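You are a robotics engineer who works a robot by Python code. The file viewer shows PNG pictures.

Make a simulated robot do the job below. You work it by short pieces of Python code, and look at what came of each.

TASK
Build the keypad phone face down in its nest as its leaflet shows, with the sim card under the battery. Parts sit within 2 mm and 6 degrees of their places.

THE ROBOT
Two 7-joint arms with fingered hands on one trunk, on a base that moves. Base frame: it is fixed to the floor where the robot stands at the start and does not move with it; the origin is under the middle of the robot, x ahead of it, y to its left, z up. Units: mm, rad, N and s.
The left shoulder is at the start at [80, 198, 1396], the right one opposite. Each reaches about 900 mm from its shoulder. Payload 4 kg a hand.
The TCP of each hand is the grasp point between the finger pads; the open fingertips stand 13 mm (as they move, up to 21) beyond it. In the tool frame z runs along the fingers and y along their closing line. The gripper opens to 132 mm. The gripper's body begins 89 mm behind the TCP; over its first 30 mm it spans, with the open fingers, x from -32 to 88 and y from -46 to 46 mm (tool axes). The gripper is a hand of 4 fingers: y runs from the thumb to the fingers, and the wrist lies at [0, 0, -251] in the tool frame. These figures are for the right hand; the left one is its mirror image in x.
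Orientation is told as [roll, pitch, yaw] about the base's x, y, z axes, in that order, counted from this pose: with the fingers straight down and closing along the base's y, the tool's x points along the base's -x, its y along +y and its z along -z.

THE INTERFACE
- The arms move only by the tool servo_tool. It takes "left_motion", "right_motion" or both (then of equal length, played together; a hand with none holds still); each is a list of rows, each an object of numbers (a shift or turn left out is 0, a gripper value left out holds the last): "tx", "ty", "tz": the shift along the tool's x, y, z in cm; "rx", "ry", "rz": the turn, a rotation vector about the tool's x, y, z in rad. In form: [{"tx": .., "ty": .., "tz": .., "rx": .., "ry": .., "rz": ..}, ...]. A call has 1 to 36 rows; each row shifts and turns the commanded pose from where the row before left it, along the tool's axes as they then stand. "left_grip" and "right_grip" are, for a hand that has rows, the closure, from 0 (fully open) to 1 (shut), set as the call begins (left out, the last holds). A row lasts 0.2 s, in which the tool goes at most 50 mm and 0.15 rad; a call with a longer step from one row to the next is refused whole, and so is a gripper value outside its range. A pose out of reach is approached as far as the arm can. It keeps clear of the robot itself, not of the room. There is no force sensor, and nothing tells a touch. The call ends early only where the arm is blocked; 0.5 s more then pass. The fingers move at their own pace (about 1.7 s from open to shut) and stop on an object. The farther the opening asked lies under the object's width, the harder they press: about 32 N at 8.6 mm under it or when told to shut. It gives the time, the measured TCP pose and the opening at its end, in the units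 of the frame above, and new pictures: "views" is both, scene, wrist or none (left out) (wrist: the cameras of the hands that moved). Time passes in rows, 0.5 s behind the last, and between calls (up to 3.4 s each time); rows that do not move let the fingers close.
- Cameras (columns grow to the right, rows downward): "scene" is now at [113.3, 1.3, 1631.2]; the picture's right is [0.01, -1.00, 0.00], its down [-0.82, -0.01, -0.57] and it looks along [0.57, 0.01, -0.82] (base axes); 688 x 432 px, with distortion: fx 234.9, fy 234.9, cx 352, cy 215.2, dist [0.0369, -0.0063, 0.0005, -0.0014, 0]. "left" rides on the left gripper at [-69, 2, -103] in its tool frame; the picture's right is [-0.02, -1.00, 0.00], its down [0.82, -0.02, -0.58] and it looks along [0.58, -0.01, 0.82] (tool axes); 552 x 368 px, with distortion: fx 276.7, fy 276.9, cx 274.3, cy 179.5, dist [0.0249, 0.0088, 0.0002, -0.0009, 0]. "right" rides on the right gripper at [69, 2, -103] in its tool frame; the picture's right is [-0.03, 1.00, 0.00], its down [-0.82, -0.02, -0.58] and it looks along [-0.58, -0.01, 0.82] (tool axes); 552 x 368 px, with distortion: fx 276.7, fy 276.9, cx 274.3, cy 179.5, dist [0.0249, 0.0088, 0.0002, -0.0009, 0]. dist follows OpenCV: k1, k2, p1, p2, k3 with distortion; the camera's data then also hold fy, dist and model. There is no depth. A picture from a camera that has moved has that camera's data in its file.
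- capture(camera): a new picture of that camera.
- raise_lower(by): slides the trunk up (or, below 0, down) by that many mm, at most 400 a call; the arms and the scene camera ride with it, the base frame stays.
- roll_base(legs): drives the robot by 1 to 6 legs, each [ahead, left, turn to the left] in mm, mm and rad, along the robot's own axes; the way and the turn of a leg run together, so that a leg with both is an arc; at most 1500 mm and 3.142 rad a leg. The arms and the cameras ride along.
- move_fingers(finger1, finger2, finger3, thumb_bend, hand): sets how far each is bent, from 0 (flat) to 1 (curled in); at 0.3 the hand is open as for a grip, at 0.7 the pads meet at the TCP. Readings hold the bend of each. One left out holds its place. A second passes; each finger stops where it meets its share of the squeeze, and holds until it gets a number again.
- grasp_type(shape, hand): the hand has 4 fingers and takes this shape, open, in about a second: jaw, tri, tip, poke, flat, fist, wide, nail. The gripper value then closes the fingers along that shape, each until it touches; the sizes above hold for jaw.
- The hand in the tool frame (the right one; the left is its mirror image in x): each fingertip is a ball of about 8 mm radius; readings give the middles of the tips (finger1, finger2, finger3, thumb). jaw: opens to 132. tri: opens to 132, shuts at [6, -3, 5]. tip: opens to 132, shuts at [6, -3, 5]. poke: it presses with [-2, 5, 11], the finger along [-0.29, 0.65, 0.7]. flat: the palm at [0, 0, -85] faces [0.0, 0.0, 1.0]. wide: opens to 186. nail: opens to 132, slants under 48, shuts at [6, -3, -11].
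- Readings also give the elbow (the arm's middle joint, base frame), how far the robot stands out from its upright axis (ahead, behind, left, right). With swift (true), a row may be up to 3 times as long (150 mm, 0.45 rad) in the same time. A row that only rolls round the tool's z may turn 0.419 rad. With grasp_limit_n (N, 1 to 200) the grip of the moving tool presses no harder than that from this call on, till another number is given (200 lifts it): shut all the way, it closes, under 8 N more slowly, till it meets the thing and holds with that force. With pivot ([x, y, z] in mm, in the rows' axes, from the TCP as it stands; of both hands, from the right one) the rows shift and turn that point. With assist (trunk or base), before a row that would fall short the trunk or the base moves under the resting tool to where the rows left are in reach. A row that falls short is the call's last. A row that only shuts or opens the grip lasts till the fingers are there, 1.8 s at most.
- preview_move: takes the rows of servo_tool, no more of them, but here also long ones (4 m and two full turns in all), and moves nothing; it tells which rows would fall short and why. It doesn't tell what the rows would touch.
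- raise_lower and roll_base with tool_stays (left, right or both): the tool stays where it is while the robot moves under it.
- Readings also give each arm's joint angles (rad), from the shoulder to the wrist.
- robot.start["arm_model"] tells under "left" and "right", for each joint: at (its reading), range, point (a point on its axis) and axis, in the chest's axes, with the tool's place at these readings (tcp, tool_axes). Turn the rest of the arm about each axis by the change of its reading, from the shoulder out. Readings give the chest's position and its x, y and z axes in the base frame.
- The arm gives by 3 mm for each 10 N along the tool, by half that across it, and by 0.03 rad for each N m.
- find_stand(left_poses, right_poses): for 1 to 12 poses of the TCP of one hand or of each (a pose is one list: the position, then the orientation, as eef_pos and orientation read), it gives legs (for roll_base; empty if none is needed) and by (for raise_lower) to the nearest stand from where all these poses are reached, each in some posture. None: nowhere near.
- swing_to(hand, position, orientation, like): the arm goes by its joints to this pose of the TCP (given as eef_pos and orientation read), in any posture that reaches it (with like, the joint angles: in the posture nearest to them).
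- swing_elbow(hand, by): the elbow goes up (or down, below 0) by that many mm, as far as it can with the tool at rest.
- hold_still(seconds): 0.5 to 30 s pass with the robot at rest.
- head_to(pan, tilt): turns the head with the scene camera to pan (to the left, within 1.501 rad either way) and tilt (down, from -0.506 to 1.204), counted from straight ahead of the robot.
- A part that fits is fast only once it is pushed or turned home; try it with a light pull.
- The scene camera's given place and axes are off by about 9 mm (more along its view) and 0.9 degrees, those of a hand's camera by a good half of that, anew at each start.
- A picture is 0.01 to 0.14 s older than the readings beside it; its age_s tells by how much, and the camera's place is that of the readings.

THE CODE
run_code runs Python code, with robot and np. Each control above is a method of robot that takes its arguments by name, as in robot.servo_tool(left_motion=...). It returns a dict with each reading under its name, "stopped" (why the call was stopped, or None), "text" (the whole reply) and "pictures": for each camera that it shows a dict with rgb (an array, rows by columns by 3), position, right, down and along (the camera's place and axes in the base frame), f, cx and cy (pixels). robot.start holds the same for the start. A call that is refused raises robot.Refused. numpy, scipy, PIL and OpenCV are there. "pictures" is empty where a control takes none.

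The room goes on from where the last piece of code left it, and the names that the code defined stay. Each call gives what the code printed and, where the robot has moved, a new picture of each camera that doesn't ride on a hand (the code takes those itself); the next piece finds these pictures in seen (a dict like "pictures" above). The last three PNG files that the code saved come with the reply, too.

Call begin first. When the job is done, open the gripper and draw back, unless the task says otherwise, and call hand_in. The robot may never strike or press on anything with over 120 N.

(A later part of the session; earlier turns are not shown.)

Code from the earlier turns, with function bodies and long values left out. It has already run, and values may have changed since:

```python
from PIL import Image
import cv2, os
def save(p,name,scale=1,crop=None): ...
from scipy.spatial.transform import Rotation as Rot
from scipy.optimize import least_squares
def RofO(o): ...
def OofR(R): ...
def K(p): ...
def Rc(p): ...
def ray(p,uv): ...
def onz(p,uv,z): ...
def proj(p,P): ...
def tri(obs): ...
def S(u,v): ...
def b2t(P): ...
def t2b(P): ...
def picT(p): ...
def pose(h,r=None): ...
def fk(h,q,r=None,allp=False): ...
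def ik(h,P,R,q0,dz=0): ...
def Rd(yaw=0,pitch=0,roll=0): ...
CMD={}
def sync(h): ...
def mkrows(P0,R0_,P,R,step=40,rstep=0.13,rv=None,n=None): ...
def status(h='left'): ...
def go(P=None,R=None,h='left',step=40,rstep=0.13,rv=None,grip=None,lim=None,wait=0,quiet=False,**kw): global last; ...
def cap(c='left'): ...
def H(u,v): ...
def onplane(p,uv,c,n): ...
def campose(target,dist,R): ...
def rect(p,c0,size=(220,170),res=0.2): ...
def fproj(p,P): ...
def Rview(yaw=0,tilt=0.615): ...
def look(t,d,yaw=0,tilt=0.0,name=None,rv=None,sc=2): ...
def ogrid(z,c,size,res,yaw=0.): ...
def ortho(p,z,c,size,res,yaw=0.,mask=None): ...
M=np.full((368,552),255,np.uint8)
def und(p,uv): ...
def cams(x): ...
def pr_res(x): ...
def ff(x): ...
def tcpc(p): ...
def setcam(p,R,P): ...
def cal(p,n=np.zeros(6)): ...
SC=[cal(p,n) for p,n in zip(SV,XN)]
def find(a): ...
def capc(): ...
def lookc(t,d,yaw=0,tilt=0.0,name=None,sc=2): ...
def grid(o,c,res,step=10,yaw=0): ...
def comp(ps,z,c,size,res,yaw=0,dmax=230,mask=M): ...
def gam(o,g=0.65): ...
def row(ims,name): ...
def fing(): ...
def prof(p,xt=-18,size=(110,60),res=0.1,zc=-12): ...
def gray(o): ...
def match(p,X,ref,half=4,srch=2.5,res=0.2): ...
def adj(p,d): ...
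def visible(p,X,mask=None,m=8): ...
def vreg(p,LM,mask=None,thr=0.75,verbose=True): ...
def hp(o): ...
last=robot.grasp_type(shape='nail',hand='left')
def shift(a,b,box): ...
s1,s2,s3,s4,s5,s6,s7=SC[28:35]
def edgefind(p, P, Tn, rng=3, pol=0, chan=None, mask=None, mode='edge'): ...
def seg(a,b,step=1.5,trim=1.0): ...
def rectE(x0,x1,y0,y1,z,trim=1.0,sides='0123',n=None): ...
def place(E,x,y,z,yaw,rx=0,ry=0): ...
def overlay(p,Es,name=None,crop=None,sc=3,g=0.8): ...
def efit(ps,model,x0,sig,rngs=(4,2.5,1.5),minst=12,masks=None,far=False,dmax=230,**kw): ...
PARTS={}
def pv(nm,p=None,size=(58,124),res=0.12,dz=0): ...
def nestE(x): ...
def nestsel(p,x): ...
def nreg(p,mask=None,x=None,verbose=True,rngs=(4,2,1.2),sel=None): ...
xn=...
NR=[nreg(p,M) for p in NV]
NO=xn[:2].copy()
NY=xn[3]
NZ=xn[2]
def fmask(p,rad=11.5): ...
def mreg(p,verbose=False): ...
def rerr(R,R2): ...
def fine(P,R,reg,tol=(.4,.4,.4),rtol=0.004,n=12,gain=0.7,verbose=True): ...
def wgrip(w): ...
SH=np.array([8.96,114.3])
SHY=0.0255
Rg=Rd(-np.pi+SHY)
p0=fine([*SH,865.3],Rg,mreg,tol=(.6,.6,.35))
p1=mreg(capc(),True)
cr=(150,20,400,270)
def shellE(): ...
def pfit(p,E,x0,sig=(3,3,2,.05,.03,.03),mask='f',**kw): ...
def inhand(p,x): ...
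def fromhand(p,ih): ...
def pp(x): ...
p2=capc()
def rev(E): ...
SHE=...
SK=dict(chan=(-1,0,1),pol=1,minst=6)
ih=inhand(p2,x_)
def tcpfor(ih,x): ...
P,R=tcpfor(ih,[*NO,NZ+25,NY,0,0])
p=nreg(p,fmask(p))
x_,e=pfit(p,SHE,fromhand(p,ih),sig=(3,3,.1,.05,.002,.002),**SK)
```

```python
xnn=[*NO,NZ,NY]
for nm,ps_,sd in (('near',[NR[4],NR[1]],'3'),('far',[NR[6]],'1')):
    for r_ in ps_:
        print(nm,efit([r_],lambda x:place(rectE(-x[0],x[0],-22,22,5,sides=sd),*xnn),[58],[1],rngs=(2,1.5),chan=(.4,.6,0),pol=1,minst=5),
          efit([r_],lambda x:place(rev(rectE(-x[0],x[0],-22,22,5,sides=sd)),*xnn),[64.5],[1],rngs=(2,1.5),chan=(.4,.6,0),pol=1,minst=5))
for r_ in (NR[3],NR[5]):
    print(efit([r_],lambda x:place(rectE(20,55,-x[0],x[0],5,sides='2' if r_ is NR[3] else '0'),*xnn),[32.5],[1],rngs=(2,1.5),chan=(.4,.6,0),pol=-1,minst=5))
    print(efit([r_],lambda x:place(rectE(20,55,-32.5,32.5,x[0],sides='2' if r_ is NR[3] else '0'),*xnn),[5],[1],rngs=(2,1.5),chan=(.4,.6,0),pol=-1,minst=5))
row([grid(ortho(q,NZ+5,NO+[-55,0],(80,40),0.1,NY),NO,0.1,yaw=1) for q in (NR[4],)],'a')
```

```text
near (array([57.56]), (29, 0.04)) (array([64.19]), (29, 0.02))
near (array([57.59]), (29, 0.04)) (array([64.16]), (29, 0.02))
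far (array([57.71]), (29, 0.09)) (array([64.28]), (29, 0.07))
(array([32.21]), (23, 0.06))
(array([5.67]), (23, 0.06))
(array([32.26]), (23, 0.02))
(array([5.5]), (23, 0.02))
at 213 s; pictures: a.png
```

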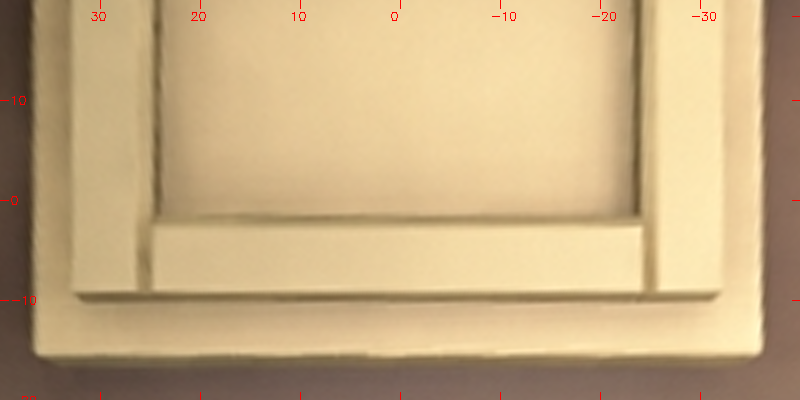

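```python
RN=Rot.from_euler('z',NY).as_matrix();NP0=np.array([*NO,NZ])
def w2n(P): return (np.array(P)-NP0)@RN
def n2w(P): return np.array(P,float)@RN.T+NP0
def nedges(p):
    E=rev(nestE(xn)[nestsel(p,xn)]);c_=w2n(p['position']);X=[]
    for s_,sd in((-1,'3'),(1,'1')):
        if c_[0]*s_>52: X.append(rectE(-57.62,57.62,-22,22,5,sides=sd))
        if c_[0]*s_>75: X.append(rev(rectE(-64.22,64.22,-22,22,5,sides=sd)))
    for s_,sd in((-1,'0'),(1,'2')):
        if c_[1]*s_>45:
            for a_,b_ in((18,60),(-60,-18)): X.append(rev(rectE(a_,b_,-32.25,32.25,5,sides=sd)))
    return np.vstack([E]+[place(x_,*xnn) for x_ in X])
def nreg(p,mask='f',verbose=True,rngs=(4,2,1.2),sel=None):
    mask=fmask(p,10) if isinstance(mask,str) else mask
    E=nedges(p);d=np.zeros(6)
    if sel is not None: E=E[sel(E)]
    for rng in rngs:
        q,n,st=edgefind(adj(p,d),E[:,:3],E[:,3:6],rng,mask=mask,chan=(0.4,0.6,0),pol=1);ok=(st>12)
        def f(d):
            e=((fproj(adj(p,d),E[ok,:3])-q[ok])*n[ok]).sum(1)/(0.25*rng)
            return np.r_[np.sign(e)*np.sqrt(np.log1p(e*e)),d[:3]/0.7,d[3:]/1.0]
        s=least_squares(f,d);d=s.x
    r_=adj(p,d);e=((fproj(r_,E[ok,:3])-q[ok])*n[ok]).sum(1);r_['nE']=E[ok];r_['sd']=np.sqrt(np.diag(np.linalg.inv(s.jac.T@s.jac)))[:3]
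    if verbose: print('nreg',ok.sum(),d,round(float(np.median(abs(e))),2),'sd',r_['sd'])
    return r_
def npose(x): return np.r_[w2n(x[:3]),(x[3]-NY),x[4],x[5]]
def wpose(x): return np.r_[n2w(x[:3]),x[3]+NY,x[4],x[5]]
def align(ih,tgt,meas=None,tol=(.3,.3,.4),rtol=(.006,.006,.004),n=14,gain=0.55,reg=None):
    # tgt: part pose in nest frame
    reg=reg or (lambda p:nreg(p,verbose=False))
    for i in range(n):
        p=reg(capc());x_=fromhand(p,ih)
        if meas is not None: x_=meas(p,x_)
        e=wpose(tgt)-x_;w=np.array([e[4],e[5],(e[3]+np.pi)%(2*np.pi)-np.pi])
        print('  al',i,'part',pp(npose(x_)),'cmdz %.1f tcpz %.1f'%(CMD['left'][0][2],p['T'][0][2]))
        if (abs(e[:3])<np.array(tol)).all() and (abs(w)<np.array(rtol)).all(): return p,x_,True
        if i==n-1: break
        g_=np.where(abs(e[:3])>1.5,1.0,gain);dw=w*np.where(abs(w)>0.012,0.8,0.4)*(abs(w)>0.5*np.array(rtol))
        dR=Rot.from_rotvec(dw).as_matrix();arm=p['T'][0]-x_[:3]
        go(CMD['left'][0]+g_*e[:3]+dR@arm-arm,dR@CMD['left'][1],wait=1,step=4,quiet=True)
    print('  not converged');return p,x_,False
ms=lambda p,x:pfit(p,SHE,x,sig=(1,1,.1,.02,.002,.002),**SK)[0]
p=nreg(capc())
p,x_,ok=align(ih,[0,0,6,0,0,0],ms,tol=(.4,.4,.7))
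overlay(p,[place(SHE,*x_),p['nE']],'a',(130,0,420,290),3.5);print(p['sd'])
```

```text
nreg 76 [0.15 1.41 0.01 0.36 0.58 0.01] 0.05 sd [0.1  0.13 0.07]
  al 0 part xyz=[0.07 0.18 7.3 ] yaw,rx,ry(mrad)=[ 0.35 -2.83  1.65] cmdz 872.5 tcpz 869.9
  al 1 part xyz=[-0.1   0.04  6.75] yaw,rx,ry(mrad)=[ 0.37 -3.69  0.38] cmdz 871.8 tcpz 869.3
  al 2 part xyz=[-0.14 -0.5   7.1 ] yaw,rx,ry(mrad)=[ 0.29 -3.86  0.31] cmdz 871.4 tcpz 869.7
  al 3 part xyz=[-0.13 -0.46  7.08] yaw,rx,ry(mrad)=[ 0.02 -3.89 -0.08] cmdz 870.8 tcpz 869.7
  al 4 part xyz=[-0.28 -0.44  6.25] yaw,rx,ry(mrad)=[-4.88  2.82 -2.64] cmdz 870.2 tcpz 868.6
  al 5 part xyz=[-0.25 -0.46  6.35] yaw,rx,ry(mrad)=[-4.81  2.27 -2.73] cmdz 870.1 tcpz 868.7
  al 6 part xyz=[0.5  0.76 5.95] yaw,rx,ry(mrad)=[-5.41  0.23 -3.14] cmdz 869.9 tcpz 868.3
  al 7 part xyz=[0.38 0.44 6.44] yaw,rx,ry(mrad)=[ 4.01  1.56 -2.31] cmdz 869.9 tcpz 868.8
  al 8 part xyz=[ 0.22 -0.02  6.82] yaw,rx,ry(mrad)=[ 3.69  1.7  -2.03] cmdz 869.7 tcpz 869.2
  al 9 part xyz=[-0.46 -0.62  6.36] yaw,rx,ry(mrad)=[-5.53  2.22 -2.03] cmdz 869.2 tcpz 868.7
  al 10 part xyz=[-0.36 -0.6   6.4 ] yaw,rx,ry(mrad)=[-4.9   2.09 -2.39] cmdz 869.0 tcpz 868.8
  al 11 part xyz=[-0.57 -0.38  6.18] yaw,rx,ry(mrad)=[ 4.14  1.82 -0.19] cmdz 868.8 tcpz 868.5
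  al 12 part xyz=[0.76 0.43 6.71] yaw,rx,ry(mrad)=[ 3.23  1.15 -0.35] cmdz 868.7 tcpz 869.1
  al 13 part xyz=[0.69 0.08 6.07] yaw,rx,ry(mrad)=[3.91 2.18 0.06] cmdz 868.3 tcpz 868.4
  not converged
[0.09 0.13 0.07]
at 220 s; pictures: scene, a.png
```

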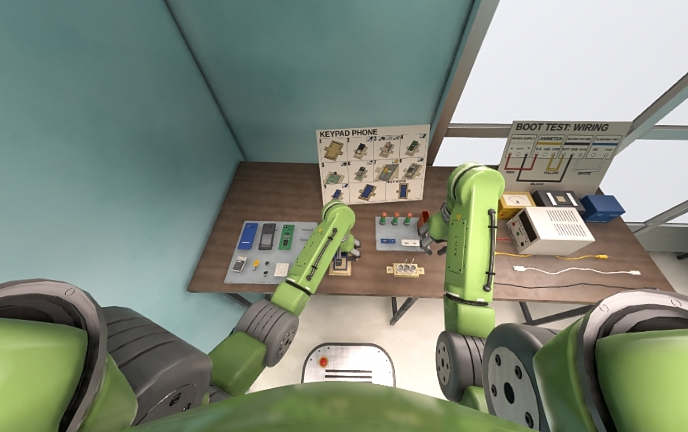

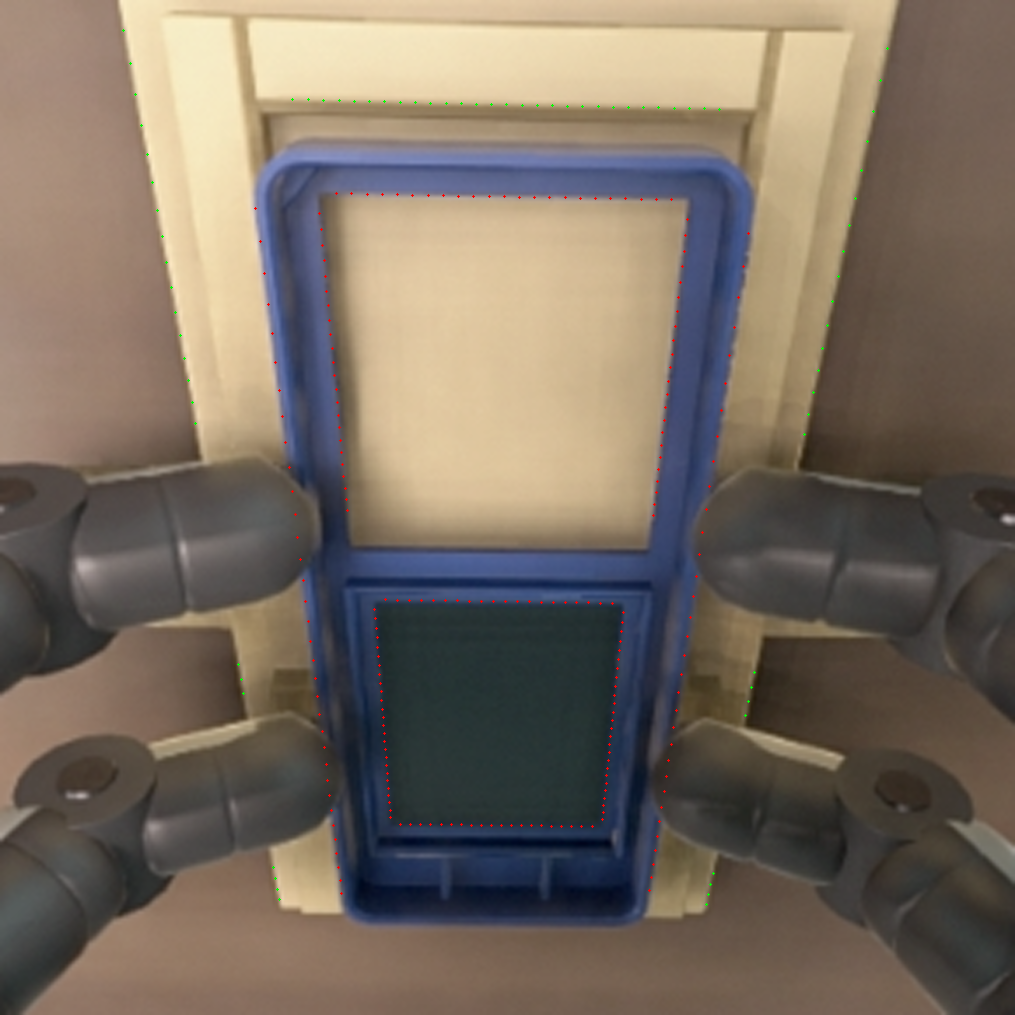

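```python
def step(d,meas,ih,reg=None):
    go(CMD['left'][0]+RN@np.array(d,float),wait=1,step=4,quiet=True)
    p=(reg or (lambda p:nreg(p,verbose=False)))(capc());x0=fromhand(p,ih);x_=meas(p,x0)
    print('  part',pp(npose(x_)),'slip',x_[:3]-x0[:3],'cmdz %.1f tcpz %.1f'%(CMD['left'][0][2],p['T'][0][2]),last['left_width']);return p,x_
ms2=lambda p,x:pfit(p,SHE,x,sig=(1,1,.5,.02,.01,.01),**SK)[0]
for i in range(4):
    e=npose(x_);p,x_=step([-0.5*e[0],-0.5*e[1],-1.4],ms2,ih)
overlay(p,[place(SHE,*x_),p['nE']],'a',(130,0,420,290),3.5)
```

```text
part xyz=[-0.37 -0.23  4.37] yaw,rx,ry(mrad)=[ 3.47 -3.2  -3.33] slip [ 0.14 -0.08  0.13] cmdz 866.9 tcpz 866.8 40.5
  part xyz=[-0.57 -0.35  2.81] yaw,rx,ry(mrad)=[ 2.5  -6.53  0.04] slip [ 0.1  -0.04  0.23] cmdz 865.5 tcpz 865.1 40.7
  part xyz=[-0.01 -0.45  1.24] yaw,rx,ry(mrad)=[ 1.13 -5.29  2.87] slip [ 0.03 -0.03  0.37] cmdz 864.1 tcpz 863.4 40.7
  part xyz=[-0.02 -0.28  1.12] yaw,rx,ry(mrad)=[ 1.77 -2.95  1.99] slip [ 0.04 -0.15  0.4 ] cmdz 862.7 tcpz 863.3 40.3
at 222 s; pictures: scene, a.png
```

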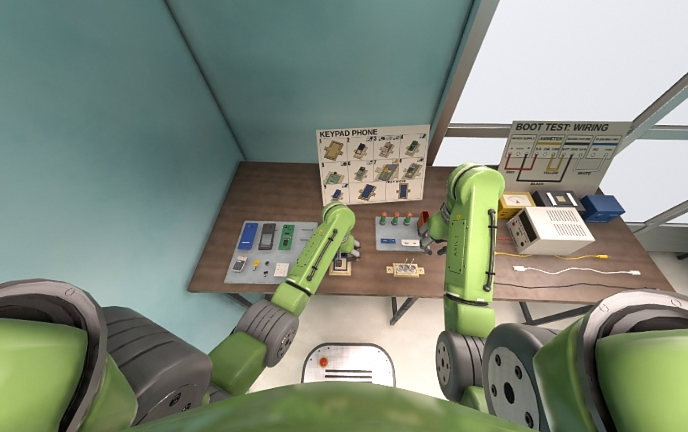

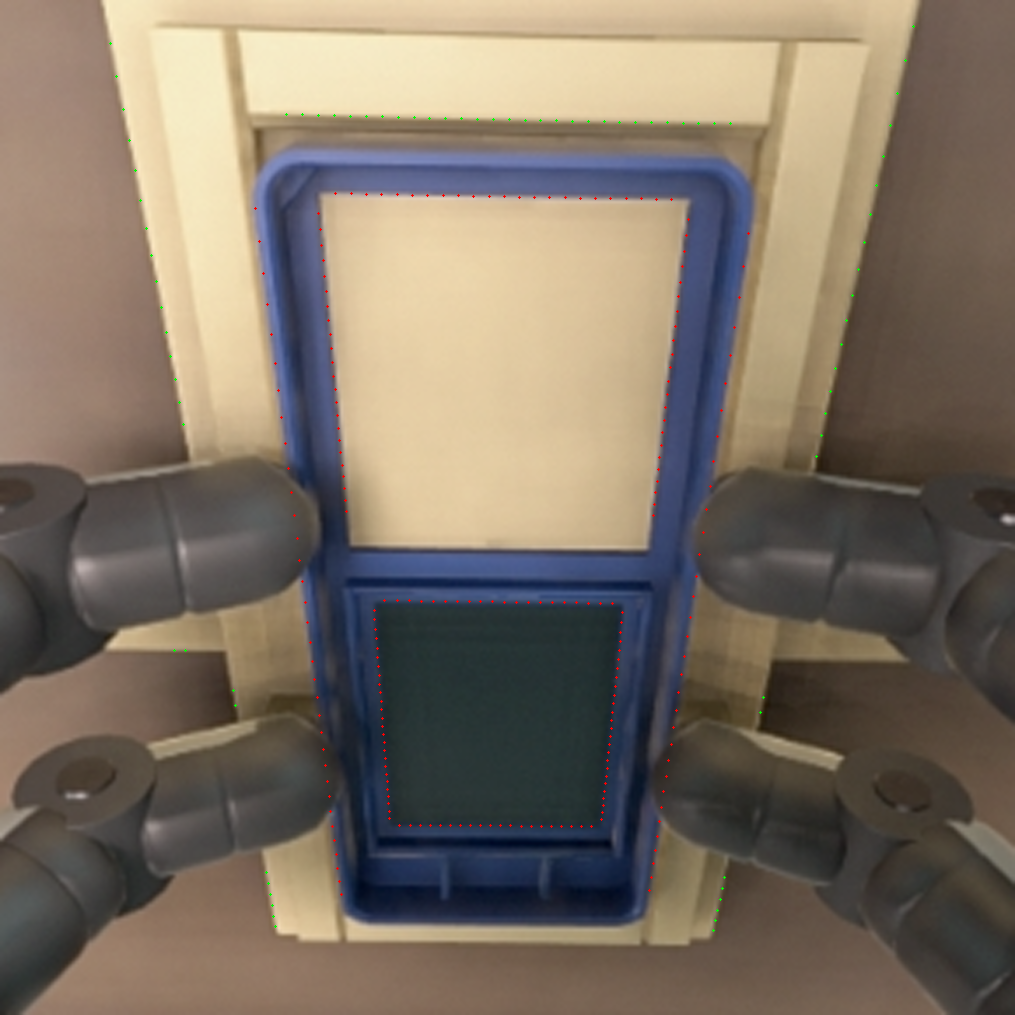

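```python
go(grip=wgrip(46),wait=3,quiet=True);fing()
go(CMD['left'][0]+[0,0,16],step=4,wait=1)
last=robot.grasp_type(shape='wide',hand='left')
def nlook(yaw,tilt,d=152,t=(0,0,3)):
    Rv=Rview(yaw+NY,tilt);P=campose(n2w(t),d,Rv);go(P,Rv,wait=2,quiet=True);return nreg(capc(),M)
k1=nlook(-np.pi,0.0);k2=nlook(-np.pi,0.5)
for q in(k1,k2):
    x_,e=pfit(q,SHE,wpose([0,0,0,0,0,0]),mask=M,**SK);print(pp(npose(x_)),e)
x_,e=efit([k1,k2],lambda x:place(SHE,*x),wpose([0,0,0,0,0,0]),(3,3,2,.05,.03,.03),masks=M,**SK);print(pp(npose(x_)),e)
def northo(p,z,c=(0,0),size=(58,124),res=0.12,g=0.7):
    o=gam(ortho(p,NZ+z,n2w([*c,0]),size,res,NY),g);return grid(o,c,res,step=10 if size[1]>45 else 5)
row([northo(k1,1.2),northo(k2,1.2),northo(k2,7)],'a')
```

```text
nail 47.4 [0.6, 0.6, 0.6, 0.43] [[-18.4, 30.8, -11.3], [17.7, 30.3, -10.5], [17.8, -30.4, -11.2], [-18.2, -31.3, -11.5]]
left P=[-61.26 -24.12 878.8 ] rpy=[-0.003, 0.005, 3.135] w=47.4 err=[ 1.23 -1.41  0.08] rerr=[-0.0, -0.0, 0.005] q=[-0.421, -0.278, 1.005, 0.949, 0.689, -2.058, -0.471] stop=None
nreg 178 [-0.54 -0.01  0.38  0.13  1.09  1.  ] 0.04 sd [0.08 0.12 0.08]
nreg 168 [ 0.25 -0.53 -1.68 -0.41  2.12 -0.07] 0.06 sd [0.14 0.14 0.05]
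xyz=[-0.36  0.09  1.39] yaw,rx,ry(mrad)=[-3.13 -3.76  3.02] (228, 0.17)
xyz=[0.25 0.12 1.36] yaw,rx,ry(mrad)=[-3.08 -5.27 15.47] (228, 0.19)
xyz=[0.16 0.11 1.2 ] yaw,rx,ry(mrad)=[-3.11  1.44  9.38] (455, 0.18)
at 228 s; pictures: scene, a.png
```

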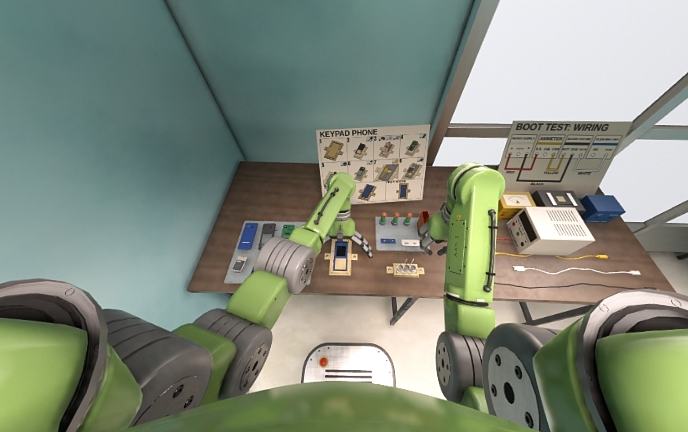

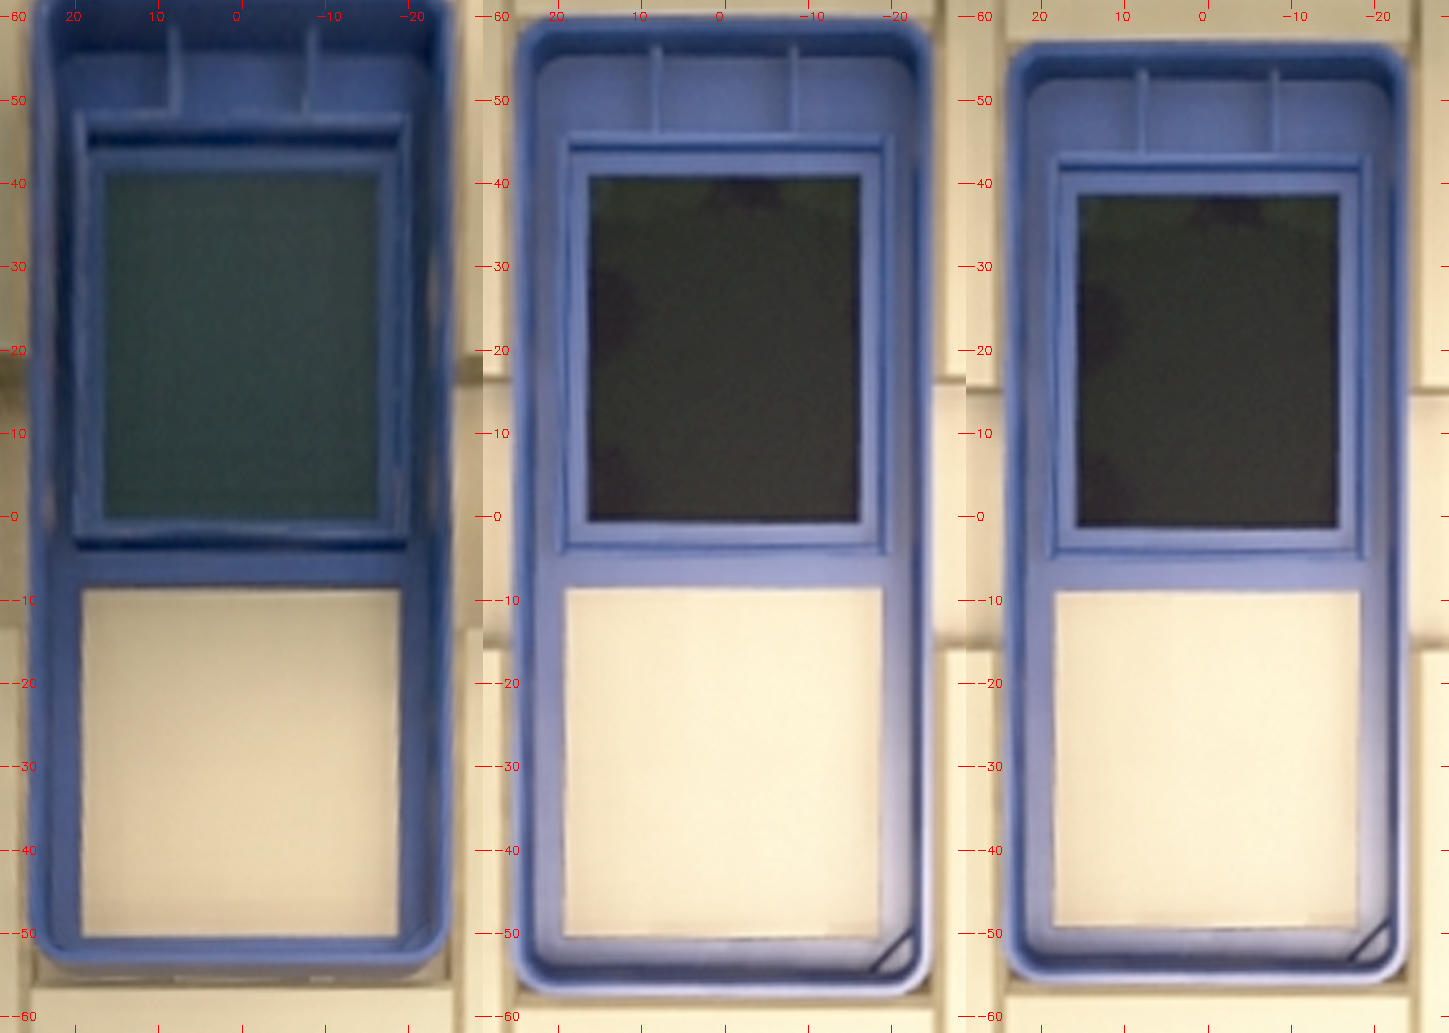

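```python
k3=nlook(-np.pi/2,-0.35,d=140);k4=nlook(0,0.0);k5=nlook(0,0.5)
print(k3['position'])
def vertical(p,a_,b_,z0,z1,res=0.1):
    a_=np.array(a_,float);b_=np.array(b_,float);n=int(np.linalg.norm(b_-a_)/res);zs=np.arange(z1,z0,-res)
    xy=np.linspace(a_,b_,n);G=np.concatenate([np.tile(xy[None],(len(zs),1,1)),np.tile(zs[:,None,None],(1,n,1))],2)
    uv=fproj(p,n2w(G.reshape(-1,3))).astype(np.float32).reshape(len(zs),n,2);o=gam(cv2.remap(p['rgb'],uv[...,0],uv[...,1],cv2.INTER_CUBIC),0.75)
    for z in range(int(z0)+1,int(z1),2):
        v=int((z1-z)/res)
        for u in(0,n//2,n-30): cv2.line(o,(u,v),(u+8,v),(255,0,0));cv2.putText(o,str(z),(u+10,v+4),0,0.35,(255,0,0))
    return o
Image.fromarray(vertical(k3,(-62,-24),(62,-24),-5,20,0.1)).save('a.png')
x_,e=efit([k1,k2,k3,k4,k5],lambda x:place(SHE[:-len(SHE)//8],*x),wpose([0,0,1,0,0,0]),(3,3,2,.05,.03,.03),masks=M,**SK);print(pp(npose(x_)),e)
SHN=npose(x_)
row([northo(k4,2.2),northo(k5,2.2),northo(k3,2.2)],'b')
for nm,x0 in (('simriser',[-111.5,277,861,0,15,8]),):
    print(efit([s2,s3,s6,SC[8],SC[12],SC[17]],lambda x:place(rectE(-x[4]/2,x[4]/2,-x[5]/2,x[5]/2,0,n=10,sides='023'),*x[:4]),x0,[1,1,1,.02,.01,1],rngs=(2,1.5),masks=M,minst=8))
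```

```text
nreg 102 [-1.08 -1.01 -0.03 -0.55 -0.53 -0.34] 0.07 sd [0.08 0.14 0.18]
nreg 178 [ 0.67 -0.    0.75  0.27 -1.06  0.45] 0.08 sd [0.09 0.12 0.08]
nreg 168 [ 1.33 -0.46  0.68 -0.21 -0.74 -0.51] 0.07 sd [0.14 0.15 0.05]
[ -64.34 -141.81  941.51]
xyz=[0.33 0.08 0.64] yaw,rx,ry(mrad)=[ -3.35 -14.14   1.21] (929, 0.19)
(array([-112.8 ,  276.37,  861.44,    0.  ,   15.  ,    7.59]), (145, 0.09))
at 236 s; pictures: scene, a.png, b.png
```

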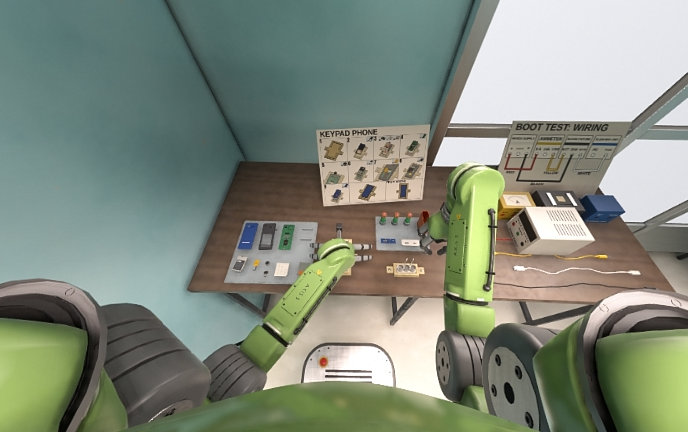

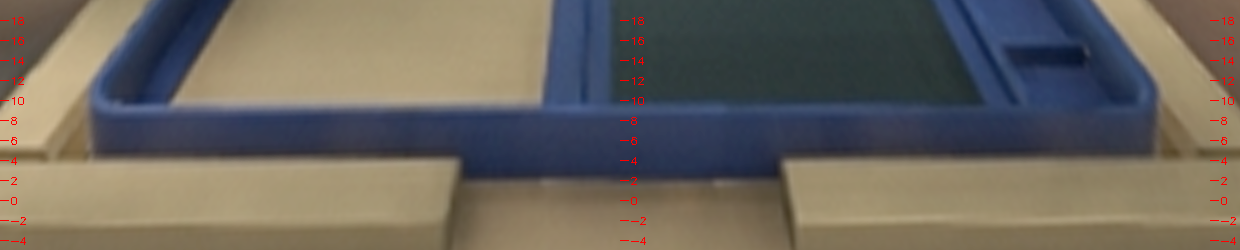

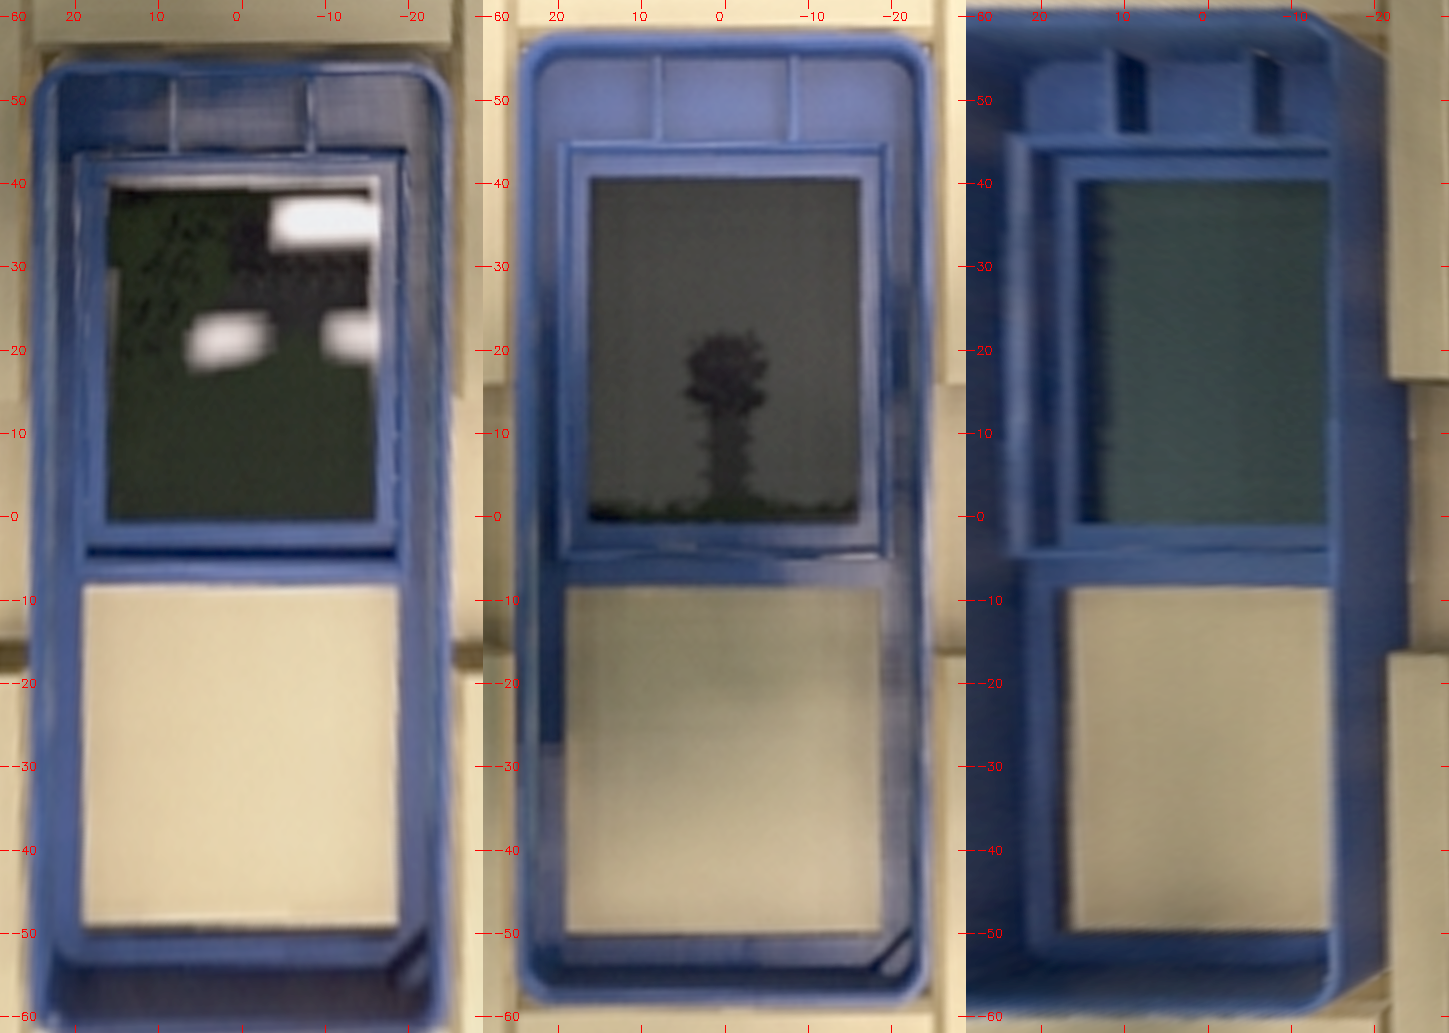

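```python
go(n2w([0,0,50]),Rd(NY),quiet=True)
go(rv=[0,0,-np.pi],quiet=True)
last=robot.grasp_type(shape='nail',hand='left')
RG=Rd(NY-np.pi)
go(n2w([0,0,20]),RG,grip=wgrip(33),wait=6);fing()
nr=lambda p:nreg(p,verbose=False)
p=fine(n2w([0,0,10]),RG,nr,tol=(.8,.8,.8),rtol=.008,n=5,gain=.5)
for i in range(7):
    go(CMD['left'][0]-[0,0,1.2],wait=1,quiet=True);p=nr(capc());x_,e=pfit(p,SHE,wpose(SHN),**SK)
    print('cmd',w2n(CMD['left'][0]),'tcp',w2n(p['T'][0]),pp(npose(x_)),last['left_width'],np.array(last['left_fingertips'])[:,2])
overlay(p,[],'a',(130,0,420,290),3.5)
go(CMD['left'][0]+[0,0,20],step=5)
```

```text
left P=[-62.97 -24.32 878.  ] rpy=[-0.003, -0.002, 3.137] w=44.1 err=[-0.13 -0.22 -1.09] rerr=[0.003, 0.002, 0.001] q=[-0.422, -0.286, 1.035, 0.913, 0.682, -2.044, -0.473] stop=None
nail 44.1 [0.64, 0.64, 0.64, 0.41] [[-18.6, 24.5, -11.4], [18.9, 24.6, -11.3], [17.5, -25.4, -10.6], [-17.8, -27.7, -9.5]]
  fine 0 [-0.11  0.97 -8.89] [-5.36 -1.13 -1.01]
  fine 1 [ 0.56 -0.08 -0.35] [ 5.09 -2.81 -0.56]
cmd [-0.11  0.97  9.91] tcp [0.37 0.36 9.38] xyz=[-0.1   0.04  1.27] yaw,rx,ry(mrad)=[-3.11 -0.5   2.82] 33.0 [-10.4 -11.  -10.6 -11.4]
cmd [-0.11  0.97  8.71] tcp [ 0.31 -0.12  8.77] xyz=[-0.07  0.11  1.16] yaw,rx,ry(mrad)=[-2.27 -3.56  2.64] 33.0 [-10.4 -11.  -10.6 -11.4]
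cmd [-0.11  0.97  7.51] tcp [ 0.19 -0.02  6.23] xyz=[-0.11  0.07  1.32] yaw,rx,ry(mrad)=[-2.86 -3.67  2.1 ] 33.0 [-10.4 -11.  -10.6 -11.4]
cmd [-0.11  0.97  6.31] tcp [ 0.05 -0.44  4.97] xyz=[-0.11  0.04  1.22] yaw,rx,ry(mrad)=[-2.76  2.42  4.05] 33.2 [-10.4 -11.  -10.6 -11.4]
cmd [-0.11  0.97  5.11] tcp [ 0.06 -0.66  4.79] xyz=[-0.09 -0.02  1.19] yaw,rx,ry(mrad)=[-2.9   3.51  2.85] 33.3 [-10.4 -11.  -10.6 -11.4]
cmd [-0.11  0.97  3.91] tcp [ 0.1  -0.45  4.7 ] xyz=[-0.11  0.04  1.27] yaw,rx,ry(mrad)=[-2.96  4.16  4.76] 33.3 [-10.4 -11.  -10.6 -10.6]
cmd [-0.11  0.97  2.71] tcp [ 0.79 -0.61  4.69] xyz=[-0.04 -0.01  1.26] yaw,rx,ry(mrad)=[-2.43 -1.69  4.28] 33.2 [-10.4 -11.  -10.6 -10.6]
left P=[-62.86 -23.66 880.6 ] rpy=[0.006, -0.002, 3.135] w=33.5 err=[ 0.09 -0.54 -1.2 ] rerr=[-0.001, 0.002, -0.001] q=[-0.417, -0.298, 1.047, 0.918, 0.693, -2.049, -0.475] stop=None
at 252 s; pictures: scene, a.png
```

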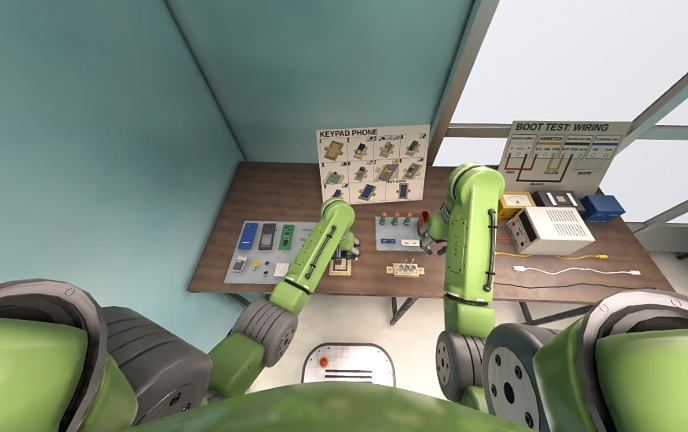

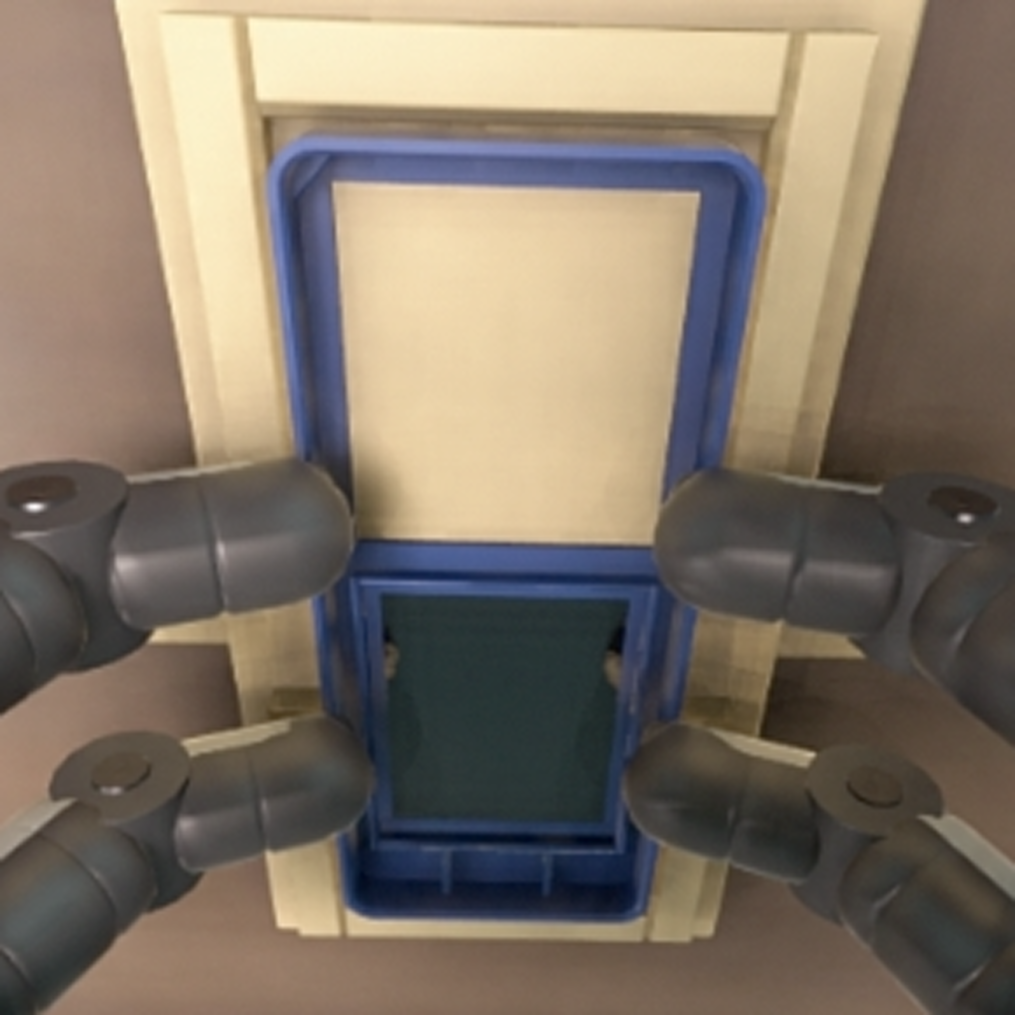

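```python
def vertw(p,a_,b_,z0,z1,res=0.1):
    a_=np.array(a_,float);b_=np.array(b_,float);n=int(np.linalg.norm(b_-a_)/res);zs=np.arange(z1,z0,-res)
    xy=np.linspace(a_,b_,n);G=np.concatenate([np.tile(xy[None],(len(zs),1,1)),np.tile(zs[:,None,None],(1,n,1))],2)
    uv=fproj(p,G.reshape(-1,3)).astype(np.float32).reshape(len(zs),n,2);o=gam(cv2.remap(p['rgb'],uv[...,0],uv[...,1],cv2.INTER_CUBIC),0.7)
    for z in range(int(z0)+1,int(z1),2):
        v=int((z1-z)/res)
        for u in(0,n//2,n-40): cv2.line(o,(u,v),(u+8,v),(255,0,0));cv2.putText(o,str(z),(u+10,v+4),0,0.35,(255,0,0))
    return o
def loc(xx,x_,y_): return np.array(xx[:2])+np.array([[np.cos(xx[3]),-np.sin(xx[3])],[np.sin(xx[3]),np.cos(xx[3])]])@[x_,y_]
sx=[*SH,0,SHY];ims=[]
for q,sy in((SC[10],-24),(NR[5],-24),(SC[18],24),(SC[17],24)):
    print(q['position']);ims.append(vertw(q,loc(sx,-62,sy),loc(sx,62,sy),852,874)[:,:1230])
Image.fromarray(np.concatenate(ims,0)).save('a.png')
```

```text
[ -25.94  -34.9  1015.53]
[ -62.4  -115.42  989.09]
[   6.43  298.23 1009.62]
[-94.53 347.31 999.97]
at 252 s; pictures: a.png
```

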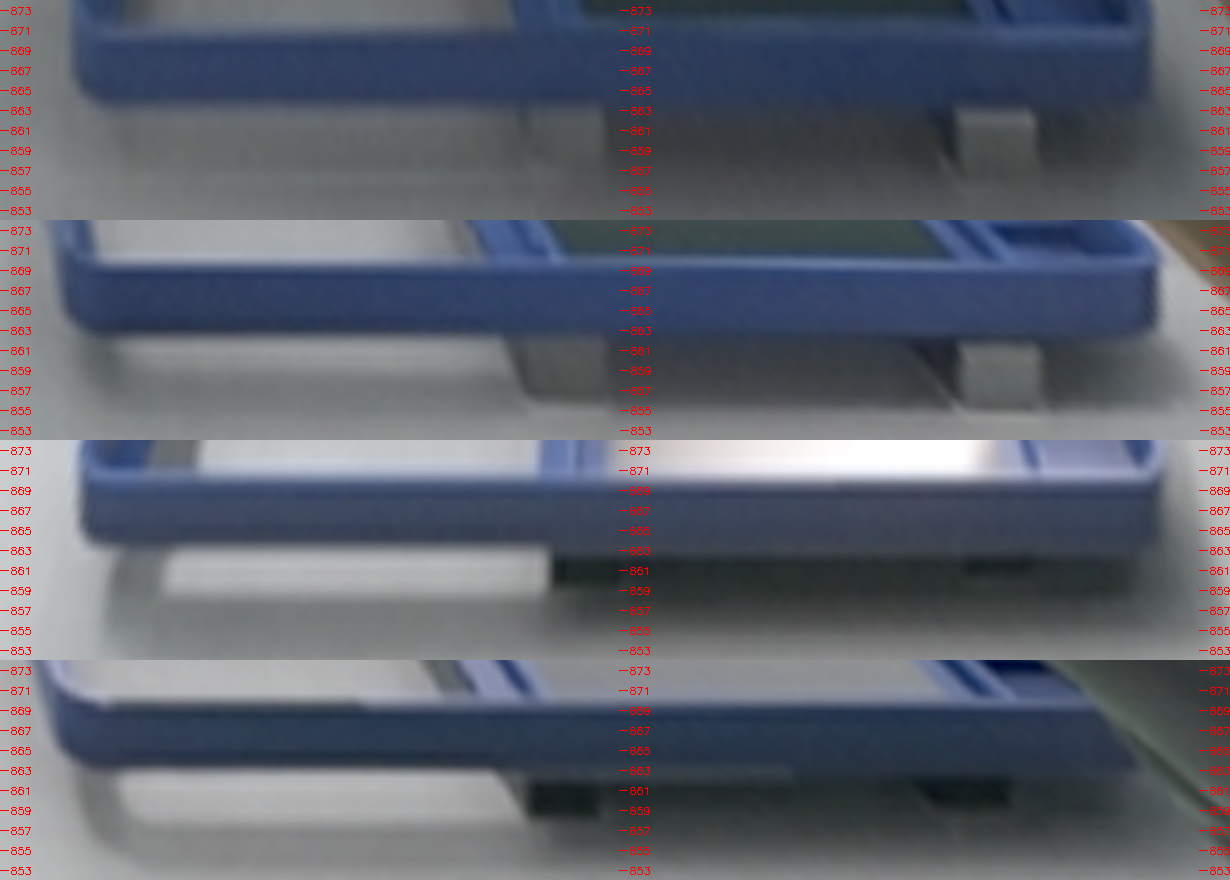

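```python
go(n2w([0,40,70]),quiet=True)
last=robot.grasp_type(shape='wide',hand='left')
def mlook(t,d,yaw,tilt):
    Rv=Rview(yaw,tilt);P=campose(t,d,Rv)
    lo=min((P+Rv@np.array(t_))[2] for t_ in last['left_fingertips'])-9.5
    if lo<876: P[2]+=876-lo
    go(P,Rv,wait=2,quiet=True);p=mreg(capc(),True);return p
go([-100,140,920],quiet=True)
v1=mlook([-100,145,862],150,-np.pi,-0.55)
v2=mlook([-95,245,860],150,-np.pi,-0.55)
print(v1['position'],v2['position'])
save(v1,'a.png',2);save(v2,'b.png',2)
kx=PARTS['key'];dx=PARTS['disp']
Image.fromarray(np.concatenate([vertw(v1,loc(kx,-23.5,30),loc(kx,-23.5,-30),853,869,0.05)[:,:1190],vertw(v1,loc(dx,-23,30),loc(dx,-23,-30),853,869,0.05)[:,:1190]],0)).save('c.png')
```

```text
vreg 25 [ 0.84  0.46  0.2  -0.31 -0.33  2.07] 0.17
vreg 25 [ 0.25  1.24  0.09 -1.32 -0.76  0.96] 0.2
[-239.88  146.4   937.84] [-240.03  156.91  937.13]
at 258 s; pictures: scene, a.png, b.png, c.png
```

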